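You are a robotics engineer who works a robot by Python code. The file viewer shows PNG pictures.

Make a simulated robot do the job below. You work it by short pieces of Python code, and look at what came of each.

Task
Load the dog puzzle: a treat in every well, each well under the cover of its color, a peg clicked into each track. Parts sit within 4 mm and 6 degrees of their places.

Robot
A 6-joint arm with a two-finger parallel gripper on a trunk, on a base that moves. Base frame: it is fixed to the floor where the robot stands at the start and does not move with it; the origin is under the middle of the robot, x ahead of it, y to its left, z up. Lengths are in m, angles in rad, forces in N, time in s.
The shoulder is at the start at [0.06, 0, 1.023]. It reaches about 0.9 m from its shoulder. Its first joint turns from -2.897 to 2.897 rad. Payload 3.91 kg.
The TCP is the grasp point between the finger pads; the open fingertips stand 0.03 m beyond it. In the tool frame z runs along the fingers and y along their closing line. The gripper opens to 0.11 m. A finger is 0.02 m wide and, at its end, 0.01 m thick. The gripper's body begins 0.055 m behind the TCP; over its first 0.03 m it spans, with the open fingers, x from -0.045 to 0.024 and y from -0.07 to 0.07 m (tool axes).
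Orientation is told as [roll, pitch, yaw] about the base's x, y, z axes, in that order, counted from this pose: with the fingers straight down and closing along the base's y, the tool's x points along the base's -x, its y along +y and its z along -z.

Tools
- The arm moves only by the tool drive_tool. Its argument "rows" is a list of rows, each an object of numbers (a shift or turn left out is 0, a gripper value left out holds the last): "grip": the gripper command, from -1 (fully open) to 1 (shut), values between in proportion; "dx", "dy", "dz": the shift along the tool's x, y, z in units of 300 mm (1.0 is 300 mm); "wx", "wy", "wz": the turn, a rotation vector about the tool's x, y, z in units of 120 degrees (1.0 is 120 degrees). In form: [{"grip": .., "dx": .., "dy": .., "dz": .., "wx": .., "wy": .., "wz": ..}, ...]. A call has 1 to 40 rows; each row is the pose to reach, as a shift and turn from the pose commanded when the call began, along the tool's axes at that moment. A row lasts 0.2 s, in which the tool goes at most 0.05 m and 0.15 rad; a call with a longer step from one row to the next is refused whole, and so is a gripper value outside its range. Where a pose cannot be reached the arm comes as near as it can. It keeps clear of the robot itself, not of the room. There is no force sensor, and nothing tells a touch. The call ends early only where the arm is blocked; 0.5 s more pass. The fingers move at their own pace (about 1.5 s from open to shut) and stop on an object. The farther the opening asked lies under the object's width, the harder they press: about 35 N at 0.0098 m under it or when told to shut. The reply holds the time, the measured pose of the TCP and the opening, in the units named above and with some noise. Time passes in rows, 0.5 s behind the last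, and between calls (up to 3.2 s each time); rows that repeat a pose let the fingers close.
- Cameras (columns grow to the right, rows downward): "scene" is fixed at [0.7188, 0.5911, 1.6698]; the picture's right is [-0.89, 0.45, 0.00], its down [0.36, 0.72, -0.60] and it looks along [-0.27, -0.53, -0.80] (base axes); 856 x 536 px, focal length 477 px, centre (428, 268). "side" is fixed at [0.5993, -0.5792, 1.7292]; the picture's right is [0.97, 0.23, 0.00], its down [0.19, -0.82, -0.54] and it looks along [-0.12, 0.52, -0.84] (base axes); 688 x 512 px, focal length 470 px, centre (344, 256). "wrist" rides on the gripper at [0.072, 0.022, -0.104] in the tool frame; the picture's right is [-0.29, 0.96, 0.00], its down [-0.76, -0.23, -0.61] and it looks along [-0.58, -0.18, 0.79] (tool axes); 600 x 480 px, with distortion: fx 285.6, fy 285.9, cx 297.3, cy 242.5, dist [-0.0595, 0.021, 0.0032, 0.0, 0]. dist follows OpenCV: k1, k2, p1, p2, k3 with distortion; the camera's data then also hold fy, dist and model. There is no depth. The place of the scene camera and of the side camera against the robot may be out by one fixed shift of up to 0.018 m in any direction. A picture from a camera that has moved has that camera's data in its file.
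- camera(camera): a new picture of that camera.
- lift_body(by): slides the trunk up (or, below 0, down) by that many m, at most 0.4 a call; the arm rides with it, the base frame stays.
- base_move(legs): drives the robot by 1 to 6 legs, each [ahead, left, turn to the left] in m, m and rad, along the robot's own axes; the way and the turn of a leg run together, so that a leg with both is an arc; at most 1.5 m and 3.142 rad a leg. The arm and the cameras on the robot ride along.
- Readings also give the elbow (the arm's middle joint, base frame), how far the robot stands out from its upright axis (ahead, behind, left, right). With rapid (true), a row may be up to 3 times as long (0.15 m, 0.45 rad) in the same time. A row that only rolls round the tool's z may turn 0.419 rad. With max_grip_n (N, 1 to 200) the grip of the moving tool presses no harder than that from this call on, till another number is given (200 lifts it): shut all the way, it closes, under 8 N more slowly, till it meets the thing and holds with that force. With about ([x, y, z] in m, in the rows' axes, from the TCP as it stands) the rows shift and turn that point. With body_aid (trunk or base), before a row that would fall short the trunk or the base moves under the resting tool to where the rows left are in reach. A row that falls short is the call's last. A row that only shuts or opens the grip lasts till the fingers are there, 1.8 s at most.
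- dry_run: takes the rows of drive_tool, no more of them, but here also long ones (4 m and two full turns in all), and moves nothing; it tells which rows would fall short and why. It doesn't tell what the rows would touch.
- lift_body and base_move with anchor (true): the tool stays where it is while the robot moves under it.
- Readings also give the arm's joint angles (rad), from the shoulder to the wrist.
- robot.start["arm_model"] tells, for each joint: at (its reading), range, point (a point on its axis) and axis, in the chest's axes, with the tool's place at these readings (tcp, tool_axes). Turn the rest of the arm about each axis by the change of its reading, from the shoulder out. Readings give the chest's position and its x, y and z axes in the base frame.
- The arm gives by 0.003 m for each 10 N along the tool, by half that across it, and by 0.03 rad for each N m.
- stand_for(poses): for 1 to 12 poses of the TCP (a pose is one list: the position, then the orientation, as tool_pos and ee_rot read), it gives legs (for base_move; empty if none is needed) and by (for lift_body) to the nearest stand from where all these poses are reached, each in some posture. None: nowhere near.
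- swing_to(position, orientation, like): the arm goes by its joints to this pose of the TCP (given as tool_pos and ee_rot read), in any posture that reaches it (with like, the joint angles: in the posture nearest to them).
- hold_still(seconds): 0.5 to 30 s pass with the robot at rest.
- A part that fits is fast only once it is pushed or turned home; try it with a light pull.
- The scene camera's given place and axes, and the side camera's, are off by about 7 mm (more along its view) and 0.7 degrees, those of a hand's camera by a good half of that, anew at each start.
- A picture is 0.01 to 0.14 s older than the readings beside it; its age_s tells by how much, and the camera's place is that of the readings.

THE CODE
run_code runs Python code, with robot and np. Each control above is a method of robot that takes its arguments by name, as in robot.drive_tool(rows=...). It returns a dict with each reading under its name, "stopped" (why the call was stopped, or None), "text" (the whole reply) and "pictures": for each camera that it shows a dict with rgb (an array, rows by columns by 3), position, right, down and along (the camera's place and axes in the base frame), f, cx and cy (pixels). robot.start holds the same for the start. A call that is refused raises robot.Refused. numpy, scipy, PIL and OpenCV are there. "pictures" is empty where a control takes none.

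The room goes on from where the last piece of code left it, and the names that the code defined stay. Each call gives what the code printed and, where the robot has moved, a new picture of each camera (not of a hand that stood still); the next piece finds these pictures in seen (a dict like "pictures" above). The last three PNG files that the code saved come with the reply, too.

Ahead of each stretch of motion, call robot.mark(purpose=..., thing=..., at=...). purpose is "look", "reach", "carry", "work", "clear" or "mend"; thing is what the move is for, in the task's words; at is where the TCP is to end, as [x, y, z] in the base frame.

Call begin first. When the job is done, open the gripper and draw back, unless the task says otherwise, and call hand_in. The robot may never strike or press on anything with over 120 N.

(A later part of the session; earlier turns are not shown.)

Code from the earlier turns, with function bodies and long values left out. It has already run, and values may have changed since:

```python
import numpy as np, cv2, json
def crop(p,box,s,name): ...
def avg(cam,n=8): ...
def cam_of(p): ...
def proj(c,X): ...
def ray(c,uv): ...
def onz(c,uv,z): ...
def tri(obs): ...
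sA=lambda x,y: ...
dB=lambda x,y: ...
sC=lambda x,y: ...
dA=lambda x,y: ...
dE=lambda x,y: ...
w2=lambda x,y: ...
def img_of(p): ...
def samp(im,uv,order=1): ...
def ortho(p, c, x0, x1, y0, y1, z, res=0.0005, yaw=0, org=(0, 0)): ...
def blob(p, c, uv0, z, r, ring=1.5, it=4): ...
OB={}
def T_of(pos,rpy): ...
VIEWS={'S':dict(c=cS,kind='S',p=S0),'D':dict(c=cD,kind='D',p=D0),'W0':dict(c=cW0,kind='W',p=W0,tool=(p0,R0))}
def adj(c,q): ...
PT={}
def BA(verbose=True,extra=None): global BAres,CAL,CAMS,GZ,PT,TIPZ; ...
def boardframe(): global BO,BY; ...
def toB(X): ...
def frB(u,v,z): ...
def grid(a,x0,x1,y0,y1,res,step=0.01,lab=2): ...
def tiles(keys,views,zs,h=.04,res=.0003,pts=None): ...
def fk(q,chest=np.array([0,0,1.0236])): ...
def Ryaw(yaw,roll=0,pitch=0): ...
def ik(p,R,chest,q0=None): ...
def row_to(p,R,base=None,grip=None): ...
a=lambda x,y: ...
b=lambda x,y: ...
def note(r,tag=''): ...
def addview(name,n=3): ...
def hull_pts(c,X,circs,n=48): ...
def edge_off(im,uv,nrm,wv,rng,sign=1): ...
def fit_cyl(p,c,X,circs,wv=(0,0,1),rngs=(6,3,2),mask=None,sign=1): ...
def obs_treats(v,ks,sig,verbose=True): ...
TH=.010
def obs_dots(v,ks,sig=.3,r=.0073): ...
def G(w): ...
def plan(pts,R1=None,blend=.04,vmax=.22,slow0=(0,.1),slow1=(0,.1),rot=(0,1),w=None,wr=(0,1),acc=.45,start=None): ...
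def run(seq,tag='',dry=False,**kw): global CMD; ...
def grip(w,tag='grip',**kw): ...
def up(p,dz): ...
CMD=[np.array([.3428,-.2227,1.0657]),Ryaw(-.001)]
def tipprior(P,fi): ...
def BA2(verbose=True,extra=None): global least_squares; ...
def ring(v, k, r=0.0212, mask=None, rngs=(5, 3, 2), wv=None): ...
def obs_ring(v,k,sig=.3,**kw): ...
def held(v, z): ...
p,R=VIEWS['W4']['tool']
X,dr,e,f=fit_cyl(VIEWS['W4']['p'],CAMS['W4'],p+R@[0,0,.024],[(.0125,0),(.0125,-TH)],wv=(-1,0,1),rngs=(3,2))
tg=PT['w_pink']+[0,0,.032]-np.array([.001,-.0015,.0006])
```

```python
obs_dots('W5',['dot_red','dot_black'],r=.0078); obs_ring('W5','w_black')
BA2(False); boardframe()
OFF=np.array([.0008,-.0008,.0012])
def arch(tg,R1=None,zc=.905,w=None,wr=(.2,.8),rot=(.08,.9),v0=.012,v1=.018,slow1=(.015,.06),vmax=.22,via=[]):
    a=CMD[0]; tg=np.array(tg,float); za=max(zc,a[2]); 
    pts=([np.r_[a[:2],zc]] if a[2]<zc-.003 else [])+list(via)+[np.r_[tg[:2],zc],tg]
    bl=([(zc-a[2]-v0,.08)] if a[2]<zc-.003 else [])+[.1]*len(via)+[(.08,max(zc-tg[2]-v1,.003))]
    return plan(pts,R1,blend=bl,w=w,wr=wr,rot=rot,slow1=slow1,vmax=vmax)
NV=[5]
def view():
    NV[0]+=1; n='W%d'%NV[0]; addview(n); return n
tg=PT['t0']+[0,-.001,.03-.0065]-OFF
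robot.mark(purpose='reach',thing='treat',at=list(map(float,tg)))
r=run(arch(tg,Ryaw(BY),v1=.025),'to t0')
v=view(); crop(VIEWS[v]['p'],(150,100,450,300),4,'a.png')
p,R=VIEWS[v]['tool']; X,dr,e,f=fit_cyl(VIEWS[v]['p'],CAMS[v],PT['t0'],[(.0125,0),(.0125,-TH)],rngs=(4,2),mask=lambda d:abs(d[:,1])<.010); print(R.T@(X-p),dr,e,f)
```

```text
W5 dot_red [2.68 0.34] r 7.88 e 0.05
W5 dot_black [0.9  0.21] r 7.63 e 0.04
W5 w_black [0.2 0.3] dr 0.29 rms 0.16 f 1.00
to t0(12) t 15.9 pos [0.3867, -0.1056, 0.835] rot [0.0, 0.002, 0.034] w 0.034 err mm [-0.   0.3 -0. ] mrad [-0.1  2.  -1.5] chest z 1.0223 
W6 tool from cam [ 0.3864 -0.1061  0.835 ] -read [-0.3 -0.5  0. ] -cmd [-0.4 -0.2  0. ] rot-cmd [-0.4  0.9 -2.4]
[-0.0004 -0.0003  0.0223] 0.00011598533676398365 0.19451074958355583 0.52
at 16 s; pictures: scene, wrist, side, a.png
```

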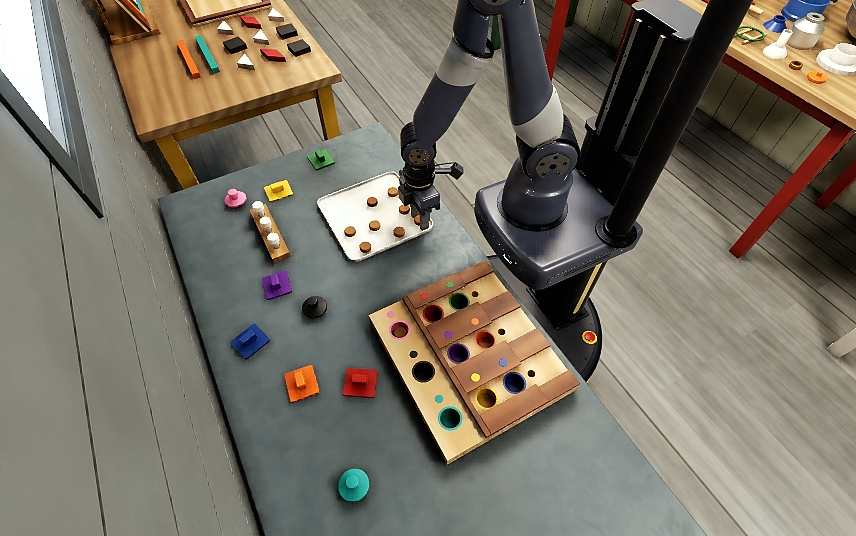

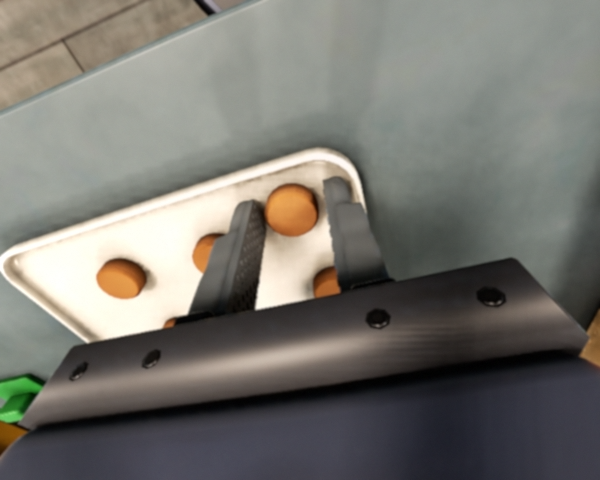

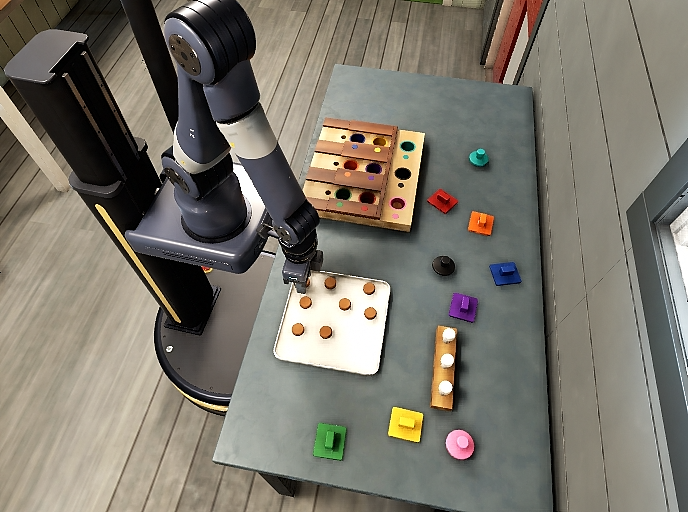

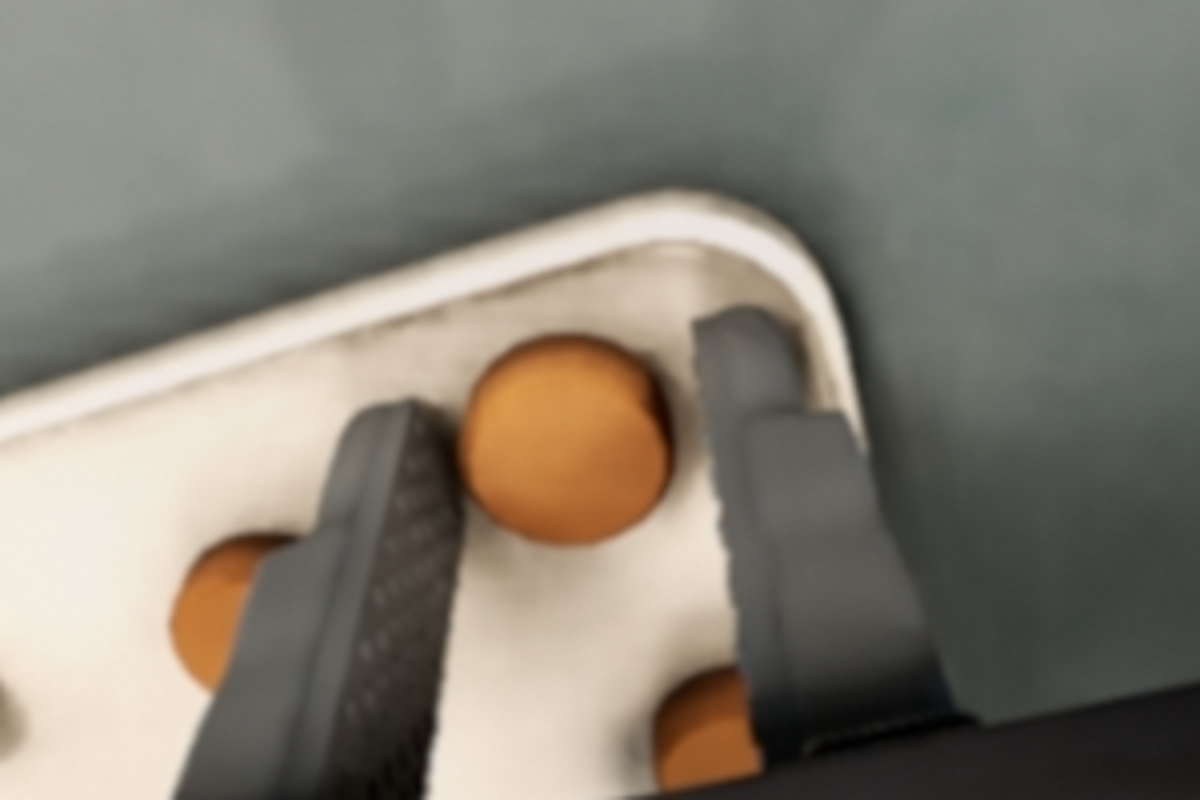

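```python
OB[v,'t0']=(proj(CAMS[v],X),.5); obs_treats(v,['t6'],.5)
r=grip(0)
OFFW=np.array([.001,-.0018,.0008])
tg=PT['w_black']+[0,0,.032]-OFFW
robot.mark(purpose='carry',thing='treat',at=list(map(float,tg)))
r=run(arch(tg,zc=.91,v0=.01,v1=.02),'to black')
v=view(); crop(VIEWS[v]['p'],(0,0,600,300),2.4,'a.png')
def visible(v,k,r=.012,w=.04):
    # is a disc round the point inside the picture and clear of the gripper
    c=CAMS[v]; th=np.linspace(0,2*np.pi,12,endpoint=False); X=PT[k]+np.stack([r*np.cos(th),r*np.sin(th),0*th],-1)
    if np.any((X-c['C'])@c['R'][2]<.03): return False
    q=(X-c['C'])@c['R'].T
    if np.any(np.abs(q[:,:2]/q[:,2:])>1.3): return False
    uv=proj(c,X)
    if np.any(uv<2) or np.any(uv[:,0]>598): return False
    if np.any(uv[:,1]>np.interp(uv[:,0],[0,70,515,600],[345,338,252,300])): return False
    p,R=VIEWS[v]['tool']
    for sy in(-1,1):
        B=np.array([[x,sy*(w/2+y),z] for x in(-.011,.011) for y,z in((0,.031),(.011,.031),(0,-.05),(.018,-.05),(.016,.012))])
        H=cv2.convexHull(proj(c,p+B@R.T).astype(np.float32))
        if any(cv2.pointPolygonTest(H,tuple(map(float,u)),True)>-1 for u in np.vstack([uv,uv.mean(0)])): return False
    return True
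print([k for k in PT if k.startswith('dot') and visible(v,k,w=.025)],[k for k in ('w_pink','w_teal','w_black') if visible(v,k,.024,w=.025)])
```

```text
W6 t6 [-0.7 -0. ] dr 0.16 rms 0.30 f 1.00
grip(1) t 17.3 pos [0.3868, -0.1058, 0.8346] rot [-0.002, 0.004, 0.034] w 0.0251 err mm [ 0.1  0.1 -0.4] mrad [-2.1  3.9 -1.5] chest z 1.0223 
to black(14) t 20.4 pos [0.5512, 0.2529, 0.8611] rot [-0.002, 0.004, 0.034] w 0.0251 err mm [-0.1 -0.2  2.5] mrad [-2.1  3.9 -1.5] chest z 1.0228 
W7 tool from cam [0.5527 0.2532 0.8596] -read [ 1.5  0.3 -1.5] -cmd [1.3 0.1 1. ] rot-cmd [ 0.1  4.2 -0.9]
['dot_pink', 'dot_purple', 'dot_teal'] ['w_pink', 'w_teal']
at 20 s; pictures: scene, wrist, side, a.png
```

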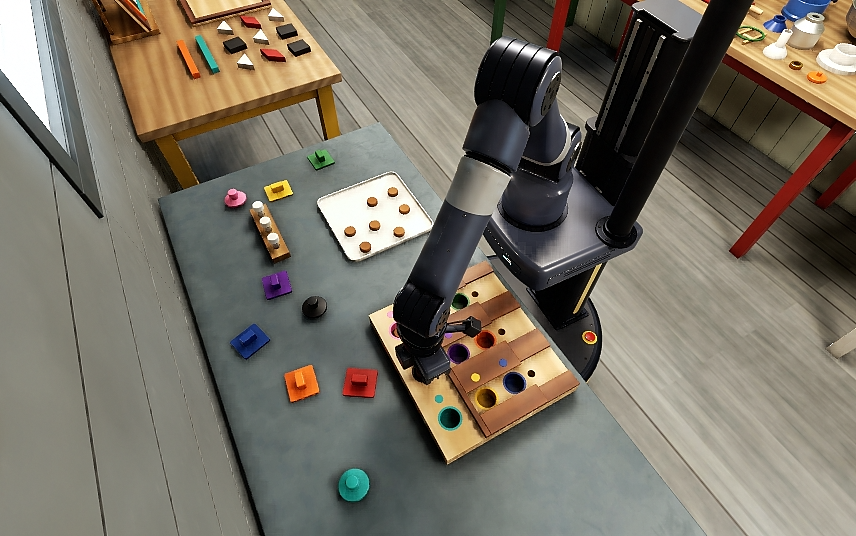

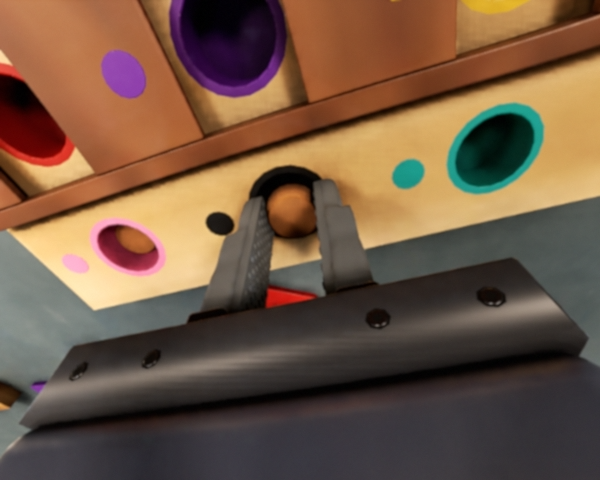

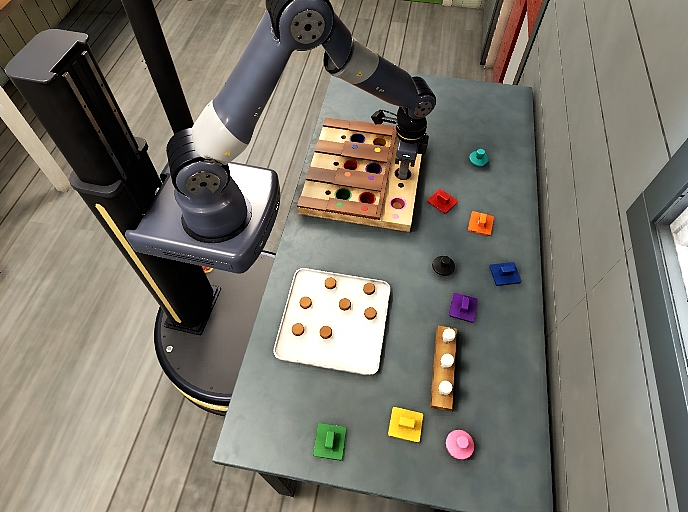

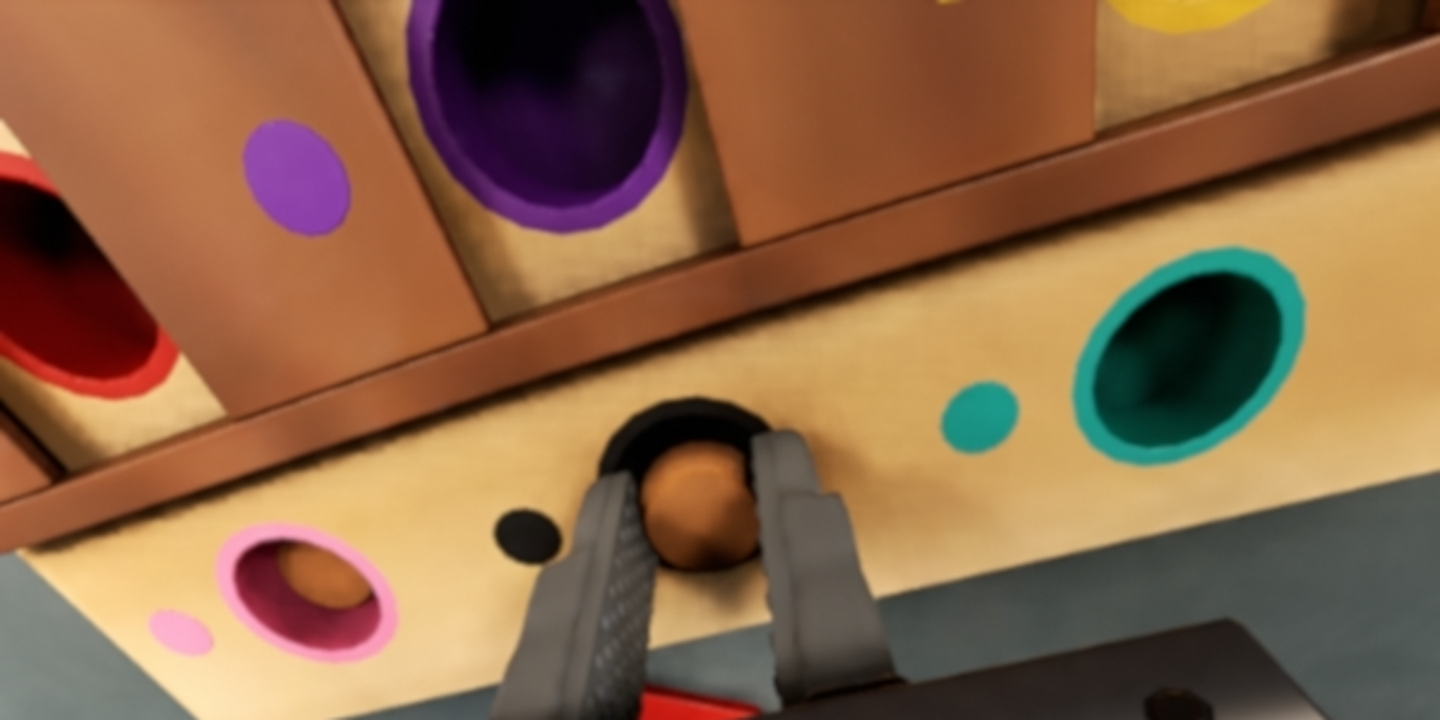

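```python
def board_obs(v,w=.025,skip=()):
    obs_dots(v,[k for k in PT if k.startswith('dot') and k not in skip and visible(v,k,w=w)],r=.0077)
    for k in('w_pink','w_teal','w_black'):
        if k not in skip and visible(v,k,.024,w=w): obs_ring(v,k)
board_obs(v)
OFF=np.array([.0006,-.0008,.0009])
TRAY=['t1','t2','t3','t4','t5','t6','t7']
def release(w,thing):
    robot.mark(purpose='clear',thing=thing,at=list(map(float,CMD[0]))); return grip(w,'open')
def treat_pick(k,yaw,w=.038):
    tg=PT[k]+[0,0,.03-.0065]-OFF
    robot.mark(purpose='reach',thing='treat',at=list(map(float,tg)))
    run(arch(tg,Ryaw(yaw),v1=.022,v0=.016,zc=.91,w=w,wr=(.2,.8),rot=(.06,.92)),'to '+k)
    v=view(); p,R=VIEWS[v]['tool']
    X,dr,e,f=fit_cyl(VIEWS[v]['p'],CAMS[v],PT[k],[(.0125,0),(.0125,-TH)],rngs=(4,2),mask=lambda d:abs(d@R[:,1])<.010); d=R.T@(X-p); print('treat in tool',d,'dr %.2f rms %.2f'%(dr*1e3,e))
    assert np.hypot(d[0],d[1])<.004 and e<.6
    OB[v,k]=(proj(CAMS[v],X),.5); TRAY.remove(k); obs_treats(v,[j for j in TRAY if visible(v,j,.02,w)],.6)
    r=grip(0); assert .023<r['width']<.027
    return v
def treat_carry(wk,yaw):
    tg=PT[wk]+[0,0,.032]-OFF
    robot.mark(purpose='carry',thing='treat',at=list(map(float,tg)))
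    r=run(arch(tg,Ryaw(yaw),zc=.915,v0=.01,v1=.025,slow1=(.02,.06)),'to '+wk); assert .023<r['width']<.027
    v=view(); board_obs(v); return v
release(.034,'treat')
treat_pick('t5',BY)
v=treat_carry('w_teal',BY); crop(VIEWS[v]['p'],(0,0,600,300),2.4,'a.png')
BA2(); boardframe()
```

```text
W7 dot_pink [ 2.62 -0.46] r 7.79 e 0.05
W7 dot_purple [4.5 1.3] r 7.89 e 0.04
W7 dot_teal [1.75 0.02] r 7.61 e 0.03
W7 w_pink [0.2 1.8] dr 0.43 rms 0.10 f 1.00
W7 w_teal [-0.1  0.5] dr 0.26 rms 0.15 f 1.00
open(1) t 21.0 pos [0.5513, 0.2526, 0.8611] rot [0.0, 0.004, 0.034] w 0.034 err mm [-0.  -0.5  2.5] mrad [-0.1  4.  -1.5] chest z 1.0226 
to t5(14) t 24.1 pos [0.5479, -0.1469, 0.8349] rot [-0.001, 0.006, 0.033] w 0.0379 err mm [-0.3 -0.7 -0.3] mrad [-1.2  6.  -2.5] chest z 1.0224 
W8 tool from cam [ 0.5492 -0.1464  0.8345] -read [ 1.3  0.5 -0.4] -cmd [ 1.  -0.2 -0.7] rot-cmd [ 0.8  3.7 -1.9]
treat in tool [-0.0008 -0.      0.0219] dr 0.21 rms 0.27
W8 t2 [1.1 0.7] dr 0.42 rms 0.40 f 1.00
W8 t4 [1.1 0.9] dr 0.62 rms 0.19 f 1.00
grip(1) t 25.8 pos [0.5479, -0.1469, 0.835] rot [-0.003, 0.005, 0.033] w 0.025 err mm [-0.3 -0.7 -0.2] mrad [-3.2  4.9 -2.5] chest z 1.0223 
to w_teal(17) t 29.5 pos [0.5484, 0.3529, 0.8593] rot [-0.001, 0.001, 0.033] w 0.025 err mm [0.1 1.  0.8] mrad [-1.   1.  -2.5] chest z 1.0222 
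W9 tool from cam [0.5489 0.3523 0.8606] -read [ 0.5 -0.6  1.3] -cmd [0.5 0.4 2.1] rot-cmd [-0.6  2.8 -2.6]
W9 dot_black [-1.35 -1.  ] r 7.53 e 0.07
W9 dot_yellow [-1.5 -2.4] r 8.00 e 0.05
W9 w_black [-0.9 -0.3] dr 0.24 rms 0.16 f 1.00
rms 0.543802587352846 S [ 0.0074 -0.0085  0.0115  0.0148  0.0052  0.0065] D [-0.0116  0.0064 -0.0086  0.0012 -0.0023  0.0053]
W [ 0.0025 -0.0036  0.0082 -0.0014 -0.0038  0.0024] +- [0.0003 0.0004 0.0007 0.0021 0.0016 0.0013] tip [-0.     -0.0005]
{'floor': np.float64(0.8272), 'knob': np.float64(0.8322), 'lip': np.float64(0.8379), 'peg': np.float64(0.848), 'tab': np.float64(0.8228), 'treat': np.float64(0.8125)} sd z 0.0007609519852672522 sd pt [0.0005 0.0004 0.0008]
S 45 px rms 0.19  []
D 45 px rms 0.21  []
W0 12 px rms 0.21 [ 0.3952  0.0423 -0.5305 -0.5826  0.2072  0.4903] []
W1 8 px rms 0.09 [ 0.0983 -0.3125  0.1221 -0.1585 -0.6993 -2.1057] []
W2 3 px rms 0.20 [-0.429  -0.885   0.1492 -0.1018  0.3832 -0.1181] []
W3 1 px rms 0.17 [ 0.4475  0.6149  0.4182  0.4173 -0.0306 -0.4002] []
W4 5 px rms 0.06 [ 0.1297  0.9475 -0.5841  0.4302 -0.1322  0.137 ] []
W5 3 px rms 0.02 [-0.2436 -0.0284  0.0878  0.0068  0.1908  0.3262] []
W6 2 px rms 0.10 [ 0.4296  0.4669  0.1793  0.0392 -0.1158  0.0929] []
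W7 5 px rms 0.04 [-0.6934 -0.6435  0.5091 -0.3925  0.2103 -0.3252] []
W8 3 px rms 0.09 [-0.7736 -0.5638 -0.179  -0.1555  0.1638  0.3749] []
W9 3 px rms 0.03 [ 0.5712  0.4162 -0.2149  0.4179 -0.1784  0.7152] []
at 30 s; pictures: scene, wrist, side, a.png
```

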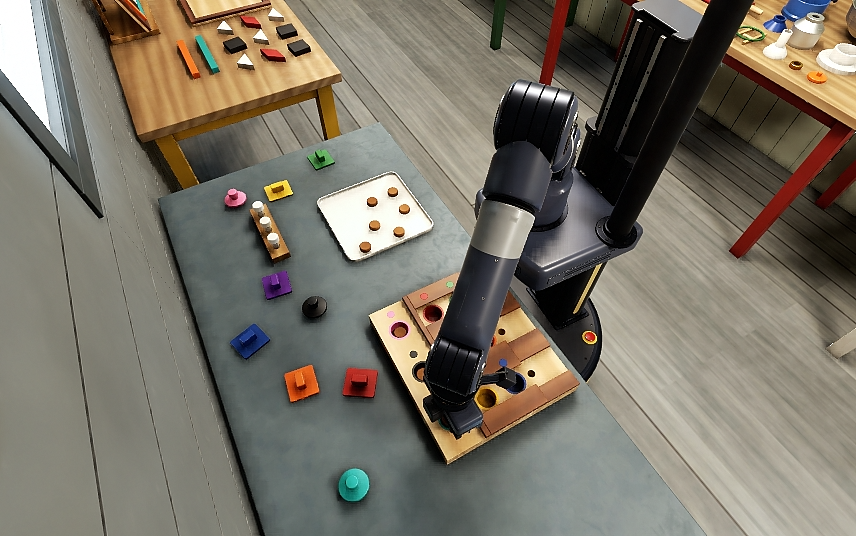

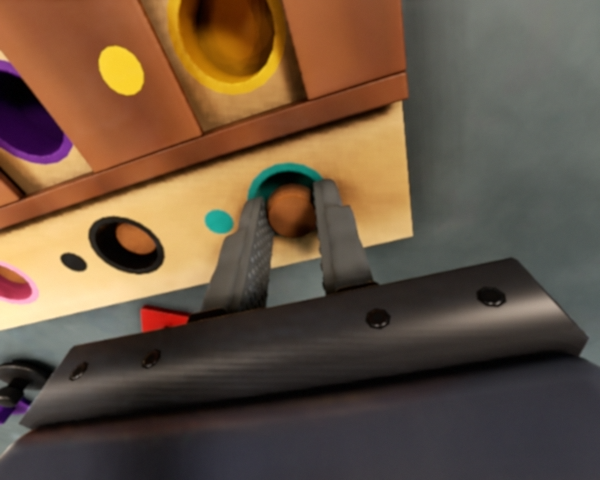

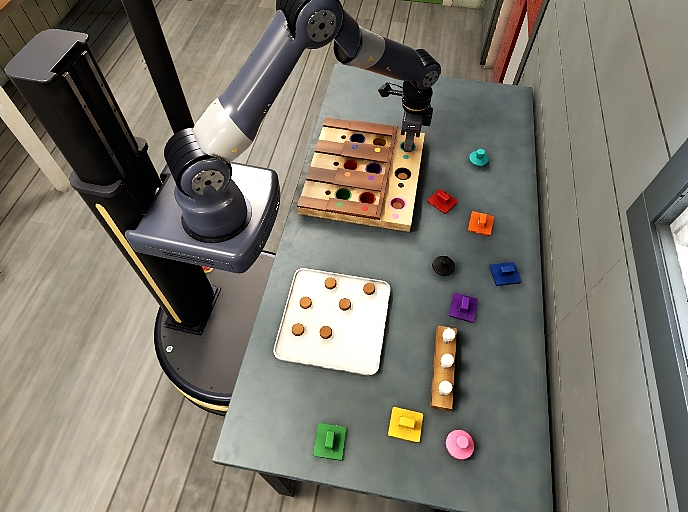

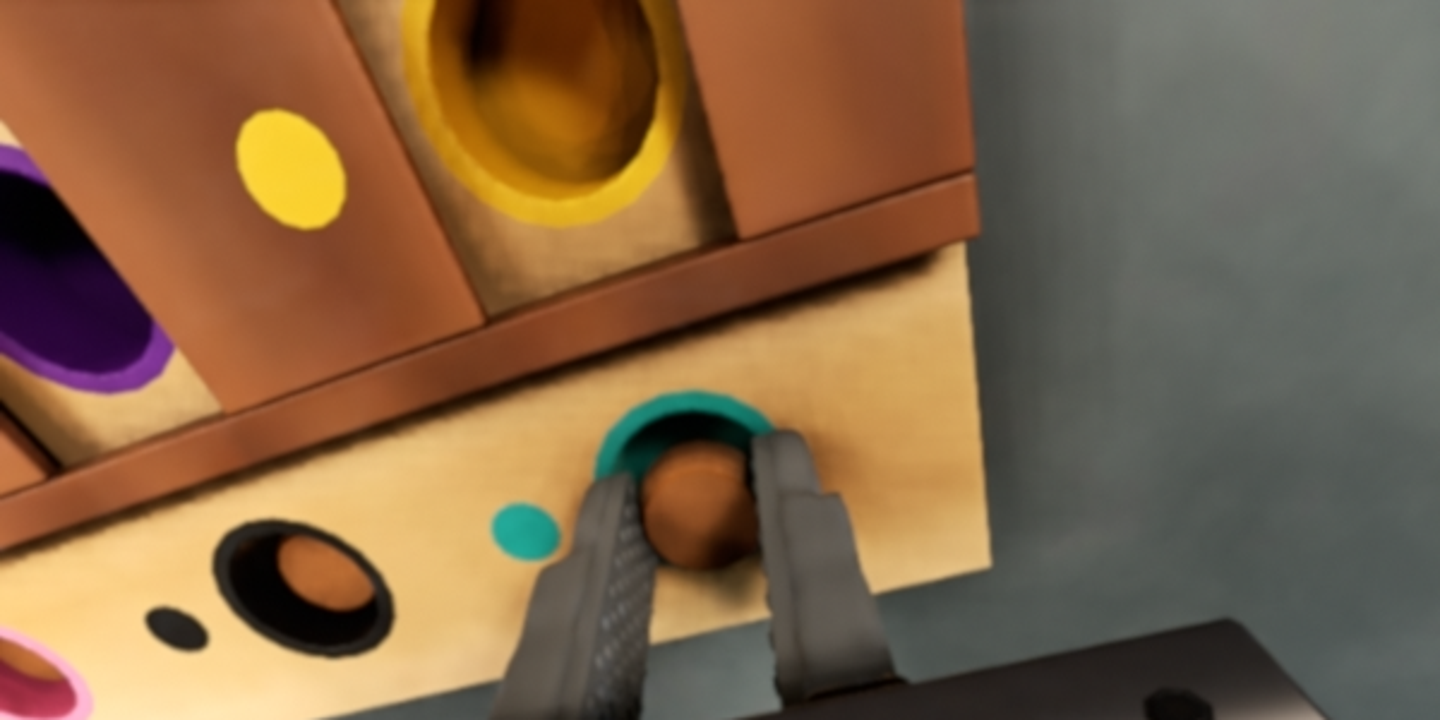

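```python
release(.034,'treat')
Y90=BY+np.pi/2
OFF=np.array([.0004,-.0003,.0002])
v=treat_pick('t2',Y90); crop(VIEWS[v]['p'],(0,0,600,300),2.4,'a.png')
BA2(False); boardframe()
OFF=np.array([.0006,-.0003,.0012])
v=treat_carry('w_yellow',Y90); crop(VIEWS[v]['p'],(0,0,600,300),2.4,'b.png')
```

```text
open(1) t 30.1 pos [0.5488, 0.3529, 0.8593] rot [0.001, -0.001, 0.033] w 0.0338 err mm [0.5 1.  0.8] mrad [ 1.  -1.  -2.5] chest z 1.0221 
to t2(18) t 34.1 pos [0.5364, -0.089, 0.8365] rot [0.004, 0.001, 1.602] w 0.0381 err mm [ 2.4 -1.1  0.8] mrad [-1.1  4.  -5.1] chest z 1.0222 
W10 tool from cam [ 0.5352 -0.0904  0.8359] -read [-1.2 -1.4 -0.6] -cmd [ 1.2 -2.5  0.3] rot-cmd [-1.3  3.9 -5.8]
treat in tool [-0.003   0.0025  0.0236] dr 1.12 rms 0.10
W10 t1 [-1.2 -1.1] dr 0.39 rms 0.46 f 0.84
W10 t4 [-1.7 -0.3] dr 0.51 rms 0.27 f 0.86
grip(1) t 35.6 pos [0.5368, -0.0892, 0.8366] rot [0.006, 0.002, 1.608] w 0.0254 err mm [ 2.8 -1.3  0.9] mrad [-2.2  5.9  0.9] chest z 1.0222 
to w_yellow(16) t 39.0 pos [0.4705, 0.3475, 0.8604] rot [-0.001, -0.001, 1.607] w 0.0254 err mm [-0.9 -1.   2.1] mrad [ 1.  -1.  -0.1] chest z 1.0223 
W11 tool from cam [0.4716 0.3479 0.8604] -read [1.1 0.4 0. ] -cmd [ 0.2 -0.7  2.1] rot-cmd [2.  0.9 0.5]
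W11 dot_blue [2.83 0.34] r 7.90 e 0.04
W11 dot_teal [0.89 0.17] r 7.65 e 0.04
W11 dot_yellow [1.47 0.52] r 8.03 e 0.04
W11 w_teal [-0.3  0.2] dr 0.31 rms 0.10 f 1.00
at 39 s; pictures: scene, wrist, side, a.png, b.png
```

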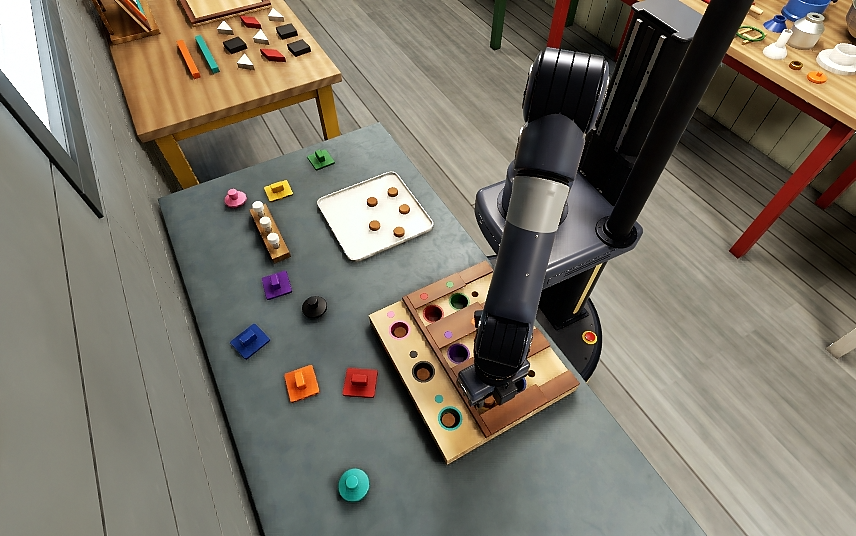

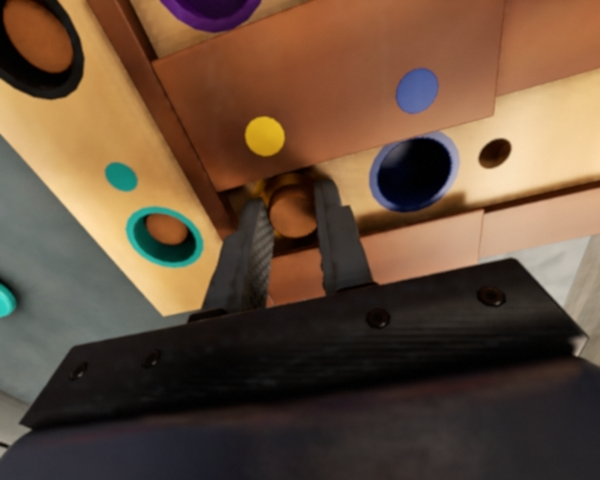

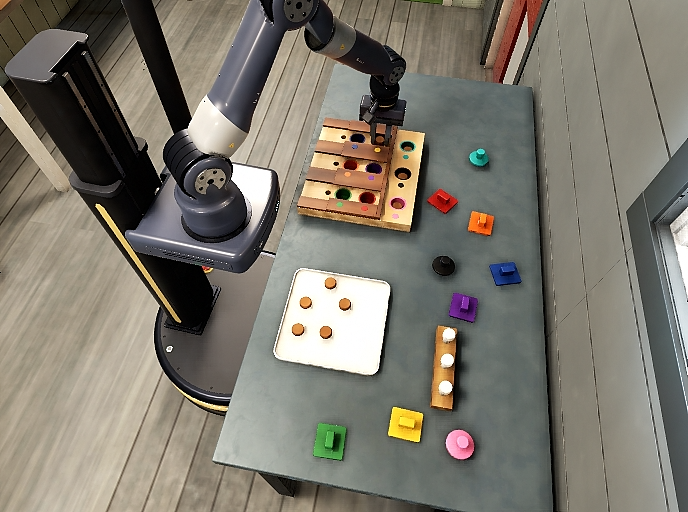

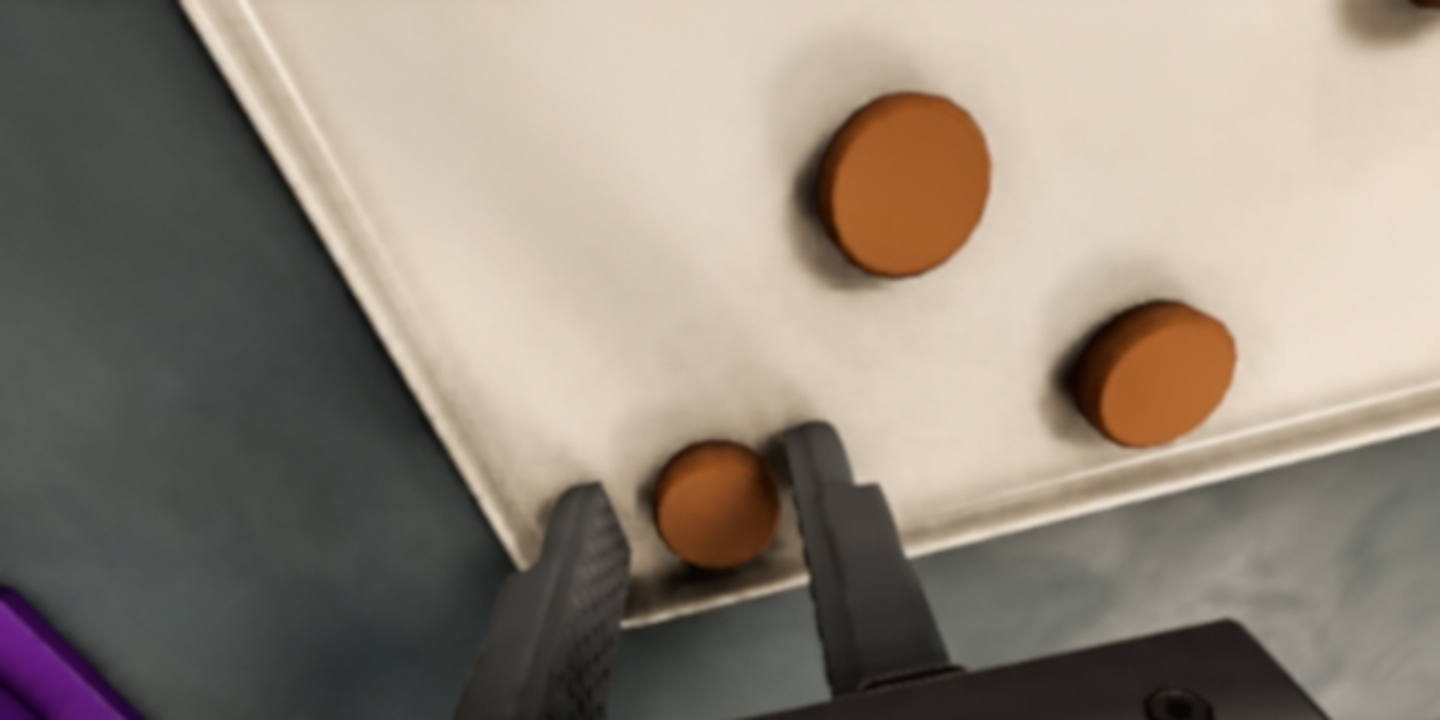

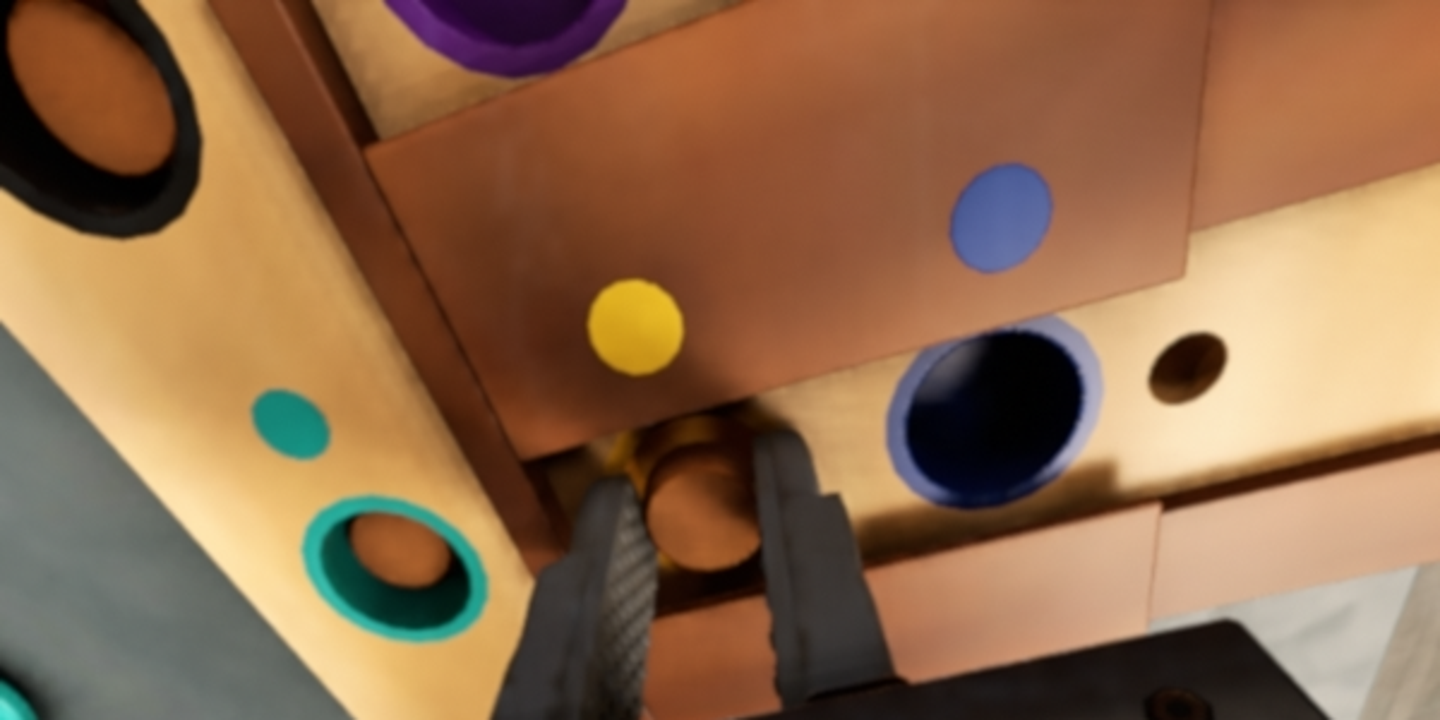

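```python
def obs_holes(v,w=.025,ks=('h0','h1','h2')): obs_dots(v,[k for k in ks if visible(v,k,.011,w)],r=.007)
obs_holes(v)
HELD=np.zeros(3)
def treat_pick(k,yaw,w=.038):
    global HELD
    tg=PT[k]+[0,0,.03-.0065]-np.array([.0006,-.0006,.0003])
    robot.mark(purpose='reach',thing='treat',at=list(map(float,tg)))
    run(arch(tg,Ryaw(yaw),v1=.022,v0=.02,zc=.915,w=w,wr=(.2,.8),rot=(.06,.92)),'to '+k)
    v=view(); p,R=VIEWS[v]['tool']
    X,dr,e,f=fit_cyl(VIEWS[v]['p'],CAMS[v],PT[k],[(.0125,0),(.0125,-TH)],rngs=(4,2),mask=lambda d:abs(d@R[:,1])<.010); d=R.T@(X-p); print('treat in tool',d,'dr %.2f rms %.2f'%(dr*1e3,e))
    assert np.hypot(d[0],d[1])<.004 and e<.6
    HELD=np.array([d[0],0,0])
    OB[v,k]=(proj(CAMS[v],X),.6); TRAY.remove(k); obs_treats(v,[j for j in TRAY if visible(v,j,.02,w)],.8)
    r=grip(0); assert .023<r['width']<.027
    return v
def treat_carry(wk,yaw):
    tg=PT[wk]+[0,0,.032]-np.array([.0004,-.0004,.0013])-Ryaw(yaw)@HELD
    robot.mark(purpose='carry',thing='treat',at=list(map(float,tg)))
    r=run(arch(tg,Ryaw(yaw),zc=.915,v0=.01,v1=.025,slow1=(.02,.06)),'to '+wk); assert .023<r['width']<.027
    d=(np.array(r['tool_pos'])+Ryaw(yaw)@HELD-PT[wk]); print('treat off well',d); assert np.hypot(d[0],d[1])<.0035
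    v=view(); board_obs(v); obs_holes(v); return v
release(.033,'treat')
treat_pick('t1',Y90); v=treat_carry('w_blue',Y90); crop(VIEWS[v]['p'],(0,0,600,300),2.4,'a.png'); release(.033,'treat')
treat_pick('t4',Y90); v=treat_carry('w_purple',Y90); crop(VIEWS[v]['p'],(0,0,600,300),2.4,'b.png')
BA2(); boardframe()
```

```text
W11 h2 [1.9 0.6] r 7.19 e 0.06
open(1) t 39.7 pos [0.4713, 0.3491, 0.8597] rot [0.0, 0.0, 1.609] w 0.033 err mm [-0.1  0.6  1.4] mrad [0.  0.  1.9] chest z 1.0222 
to t1(16) t 43.2 pos [0.4457, -0.0947, 0.8355] rot [0.0, -0.002, 1.609] w 0.0382 err mm [-0.2 -0.3 -0.1] mrad [2.  0.1 1.9] chest z 1.0226 
W12 tool from cam [ 0.4459 -0.0942  0.8351] -read [ 0.2  0.5 -0.4] -cmd [-0.   0.2 -0.6] rot-cmd [2.8 1.6 1.9]
treat in tool [-0.0005 -0.      0.0226] dr 0.41 rms 0.20
W12 t4 [-0.8  1. ] dr 0.32 rms 0.44 f 1.00
grip(1) t 44.8 pos [0.4455, -0.0952, 0.8354] rot [0.001, 0.0, 1.609] w 0.0252 err mm [-0.4 -0.8 -0.2] mrad [-0.   1.   1.9] chest z 1.0226 
to w_blue(16) t 48.3 pos [0.411, 0.3456, 0.8593] rot [0.001, 0.0, 1.609] w 0.0252 err mm [ 0.3 -0.7  1. ] mrad [-0.   1.   1.9] chest z 1.0213 
treat off well [-0.0001 -0.0003  0.0317]
W13 tool from cam [0.4117 0.3467 0.8604] -read [0.7 1.1 1.1] -cmd [1.  0.4 2.1] rot-cmd [-0.8 -0.9  1.1]
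W13 dot_blue [1.43 2.9 ] r 7.89 e 0.04
W13 dot_teal [0.51 2.4 ] r 7.65 e 0.05
W13 dot_yellow [0.94 3.06] r 8.12 e 0.07
W13 w_teal [0.9 1.4] dr 0.38 rms 0.11 f 1.00
open(1) t 48.9 pos [0.4121, 0.3458, 0.8596] rot [0.0, 0.0, 1.609] w 0.0328 err mm [ 1.4 -0.5  1.3] mrad [0.  0.  1.9] chest z 1.0212 
to t4(17) t 52.7 pos [0.4888, -0.1388, 0.8352] rot [0.001, 0.0, 1.609] w 0.0382 err mm [-0.4 -0.9 -0.5] mrad [-0.   1.   1.9] chest z 1.0223 
W14 tool from cam [ 0.4884 -0.14    0.8348] -read [-0.4 -1.2 -0.4] -cmd [-0.8 -2.2 -0.9] rot-cmd [1.2 0.7 0.2]
treat in tool [-0.0014 -0.0004  0.0223] dr 0.15 rms 0.21
W14 t3 [-0.8  0.1] dr 0.30 rms 0.46 f 0.94
grip(1) t 54.4 pos [0.4893, -0.1393, 0.8359] rot [0.004, 0.001, 1.609] w 0.0251 err mm [ 0.1 -1.4  0.2] mrad [-1.1  4.   1.9] chest z 1.0223 
to w_purple(14) t 57.7 pos [0.4763, 0.2489, 0.86] rot [0.0, -0.001, 1.609] w 0.0251 err mm [1.3 1.4 1.7] mrad [1.  0.  1.9] chest z 1.0234 
treat off well [0.0009 0.0018 0.0324]
W15 tool from cam [0.475  0.2483 0.8609] -read [-1.3 -0.6  0.9] -cmd [-0.   0.8  2.6] rot-cmd [ 1.3 -0.1  0.9]
W15 dot_black [3.21 1.38] r 7.68 e 0.05
W15 dot_orange [5.32 2.02] r 7.90 e 0.05
W15 dot_purple [4.73 2.29] r 8.01 e 0.03
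W15 w_black [-1.1  1.2] dr 0.39 rms 0.12 f 1.00
W15 h1 [4.5  1.79] r 7.25 e 0.05
rms 0.554636317049108 S [ 0.0076 -0.0099  0.0109  0.0154  0.0046  0.0068] D [-0.0119  0.0066 -0.0093  0.0005 -0.0018  0.005 ]
W [ 0.0022 -0.0036  0.0074 -0.002  -0.0043  0.0017] +- [0.0003 0.0004 0.0005 0.0019 0.0014 0.0011] tip [-0.     -0.0003]
{'floor': np.float64(0.828), 'knob': np.float64(0.8328), 'lip': np.float64(0.8388), 'peg': np.float64(0.8484), 'tab': np.float64(0.8233), 'treat': np.float64(0.813)} sd z 0.0006498938320489818 sd pt [0.0003 0.0003 0.0006]
S 45 px rms 0.19  []
D 45 px rms 0.22  []
W0 12 px rms 0.22 [ 0.1629 -0.014  -0.3756 -0.7778  0.5489  0.3965] []
W1 8 px rms 0.08 [-0.0237 -0.4314  0.0855 -0.3632 -0.4011 -1.9549] []
W2 3 px rms 0.25 [-0.7557 -0.8396  0.2732  0.1083  0.5981  0.2288] []
W3 1 px rms 0.14 [ 0.2019  0.6986  0.327   0.3689  0.0121 -0.2554] []
W4 5 px rms 0.09 [-0.0256  0.9526 -0.52    0.4676  0.0235  0.06  ] []
W5 3 px rms 0.04 [-0.411  -0.0033  0.1736  0.0031  0.2906  0.3058] []
W6 2 px rms 0.10 [ 0.2389  0.5092  0.1299 -0.0235 -0.0816  0.0383] []
W7 5 px rms 0.07 [-0.8677 -0.5663  0.6424 -0.9993 -0.0277 -0.7936] []
W8 3 px rms 0.23 [-1.2154 -0.4497  0.0429 -0.0361  0.2708  0.8645] []
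W9 3 px rms 0.03 [ 0.4607  0.4918  0.0022 -0.0494 -0.3442  0.4183] []
W10 3 px rms 0.43 [ 0.7565  0.5277  0.0426 -0.0243  0.6169 -1.5785] []
W11 5 px rms 0.05 [ 0.0676  0.3878 -0.1094  0.2715 -0.3409  0.6727] []
W12 2 px rms 0.18 [ 0.1654 -0.5146 -0.0739 -0.1907 -0.1146  0.1002] []
W13 4 px rms 0.05 [-0.3883 -0.4919 -0.4118  0.0677  0.793  -0.1553] []
W14 2 px rms 0.12 [ 0.3704  0.3095  0.218   0.0781 -0.0956 -0.0214] []
W15 5 px rms 0.05 [ 1.0827 -0.4355 -0.4639  0.0001 -0.1454  0.4305] []
at 58 s; pictures: scene, wrist, side, a.png, b.png
```

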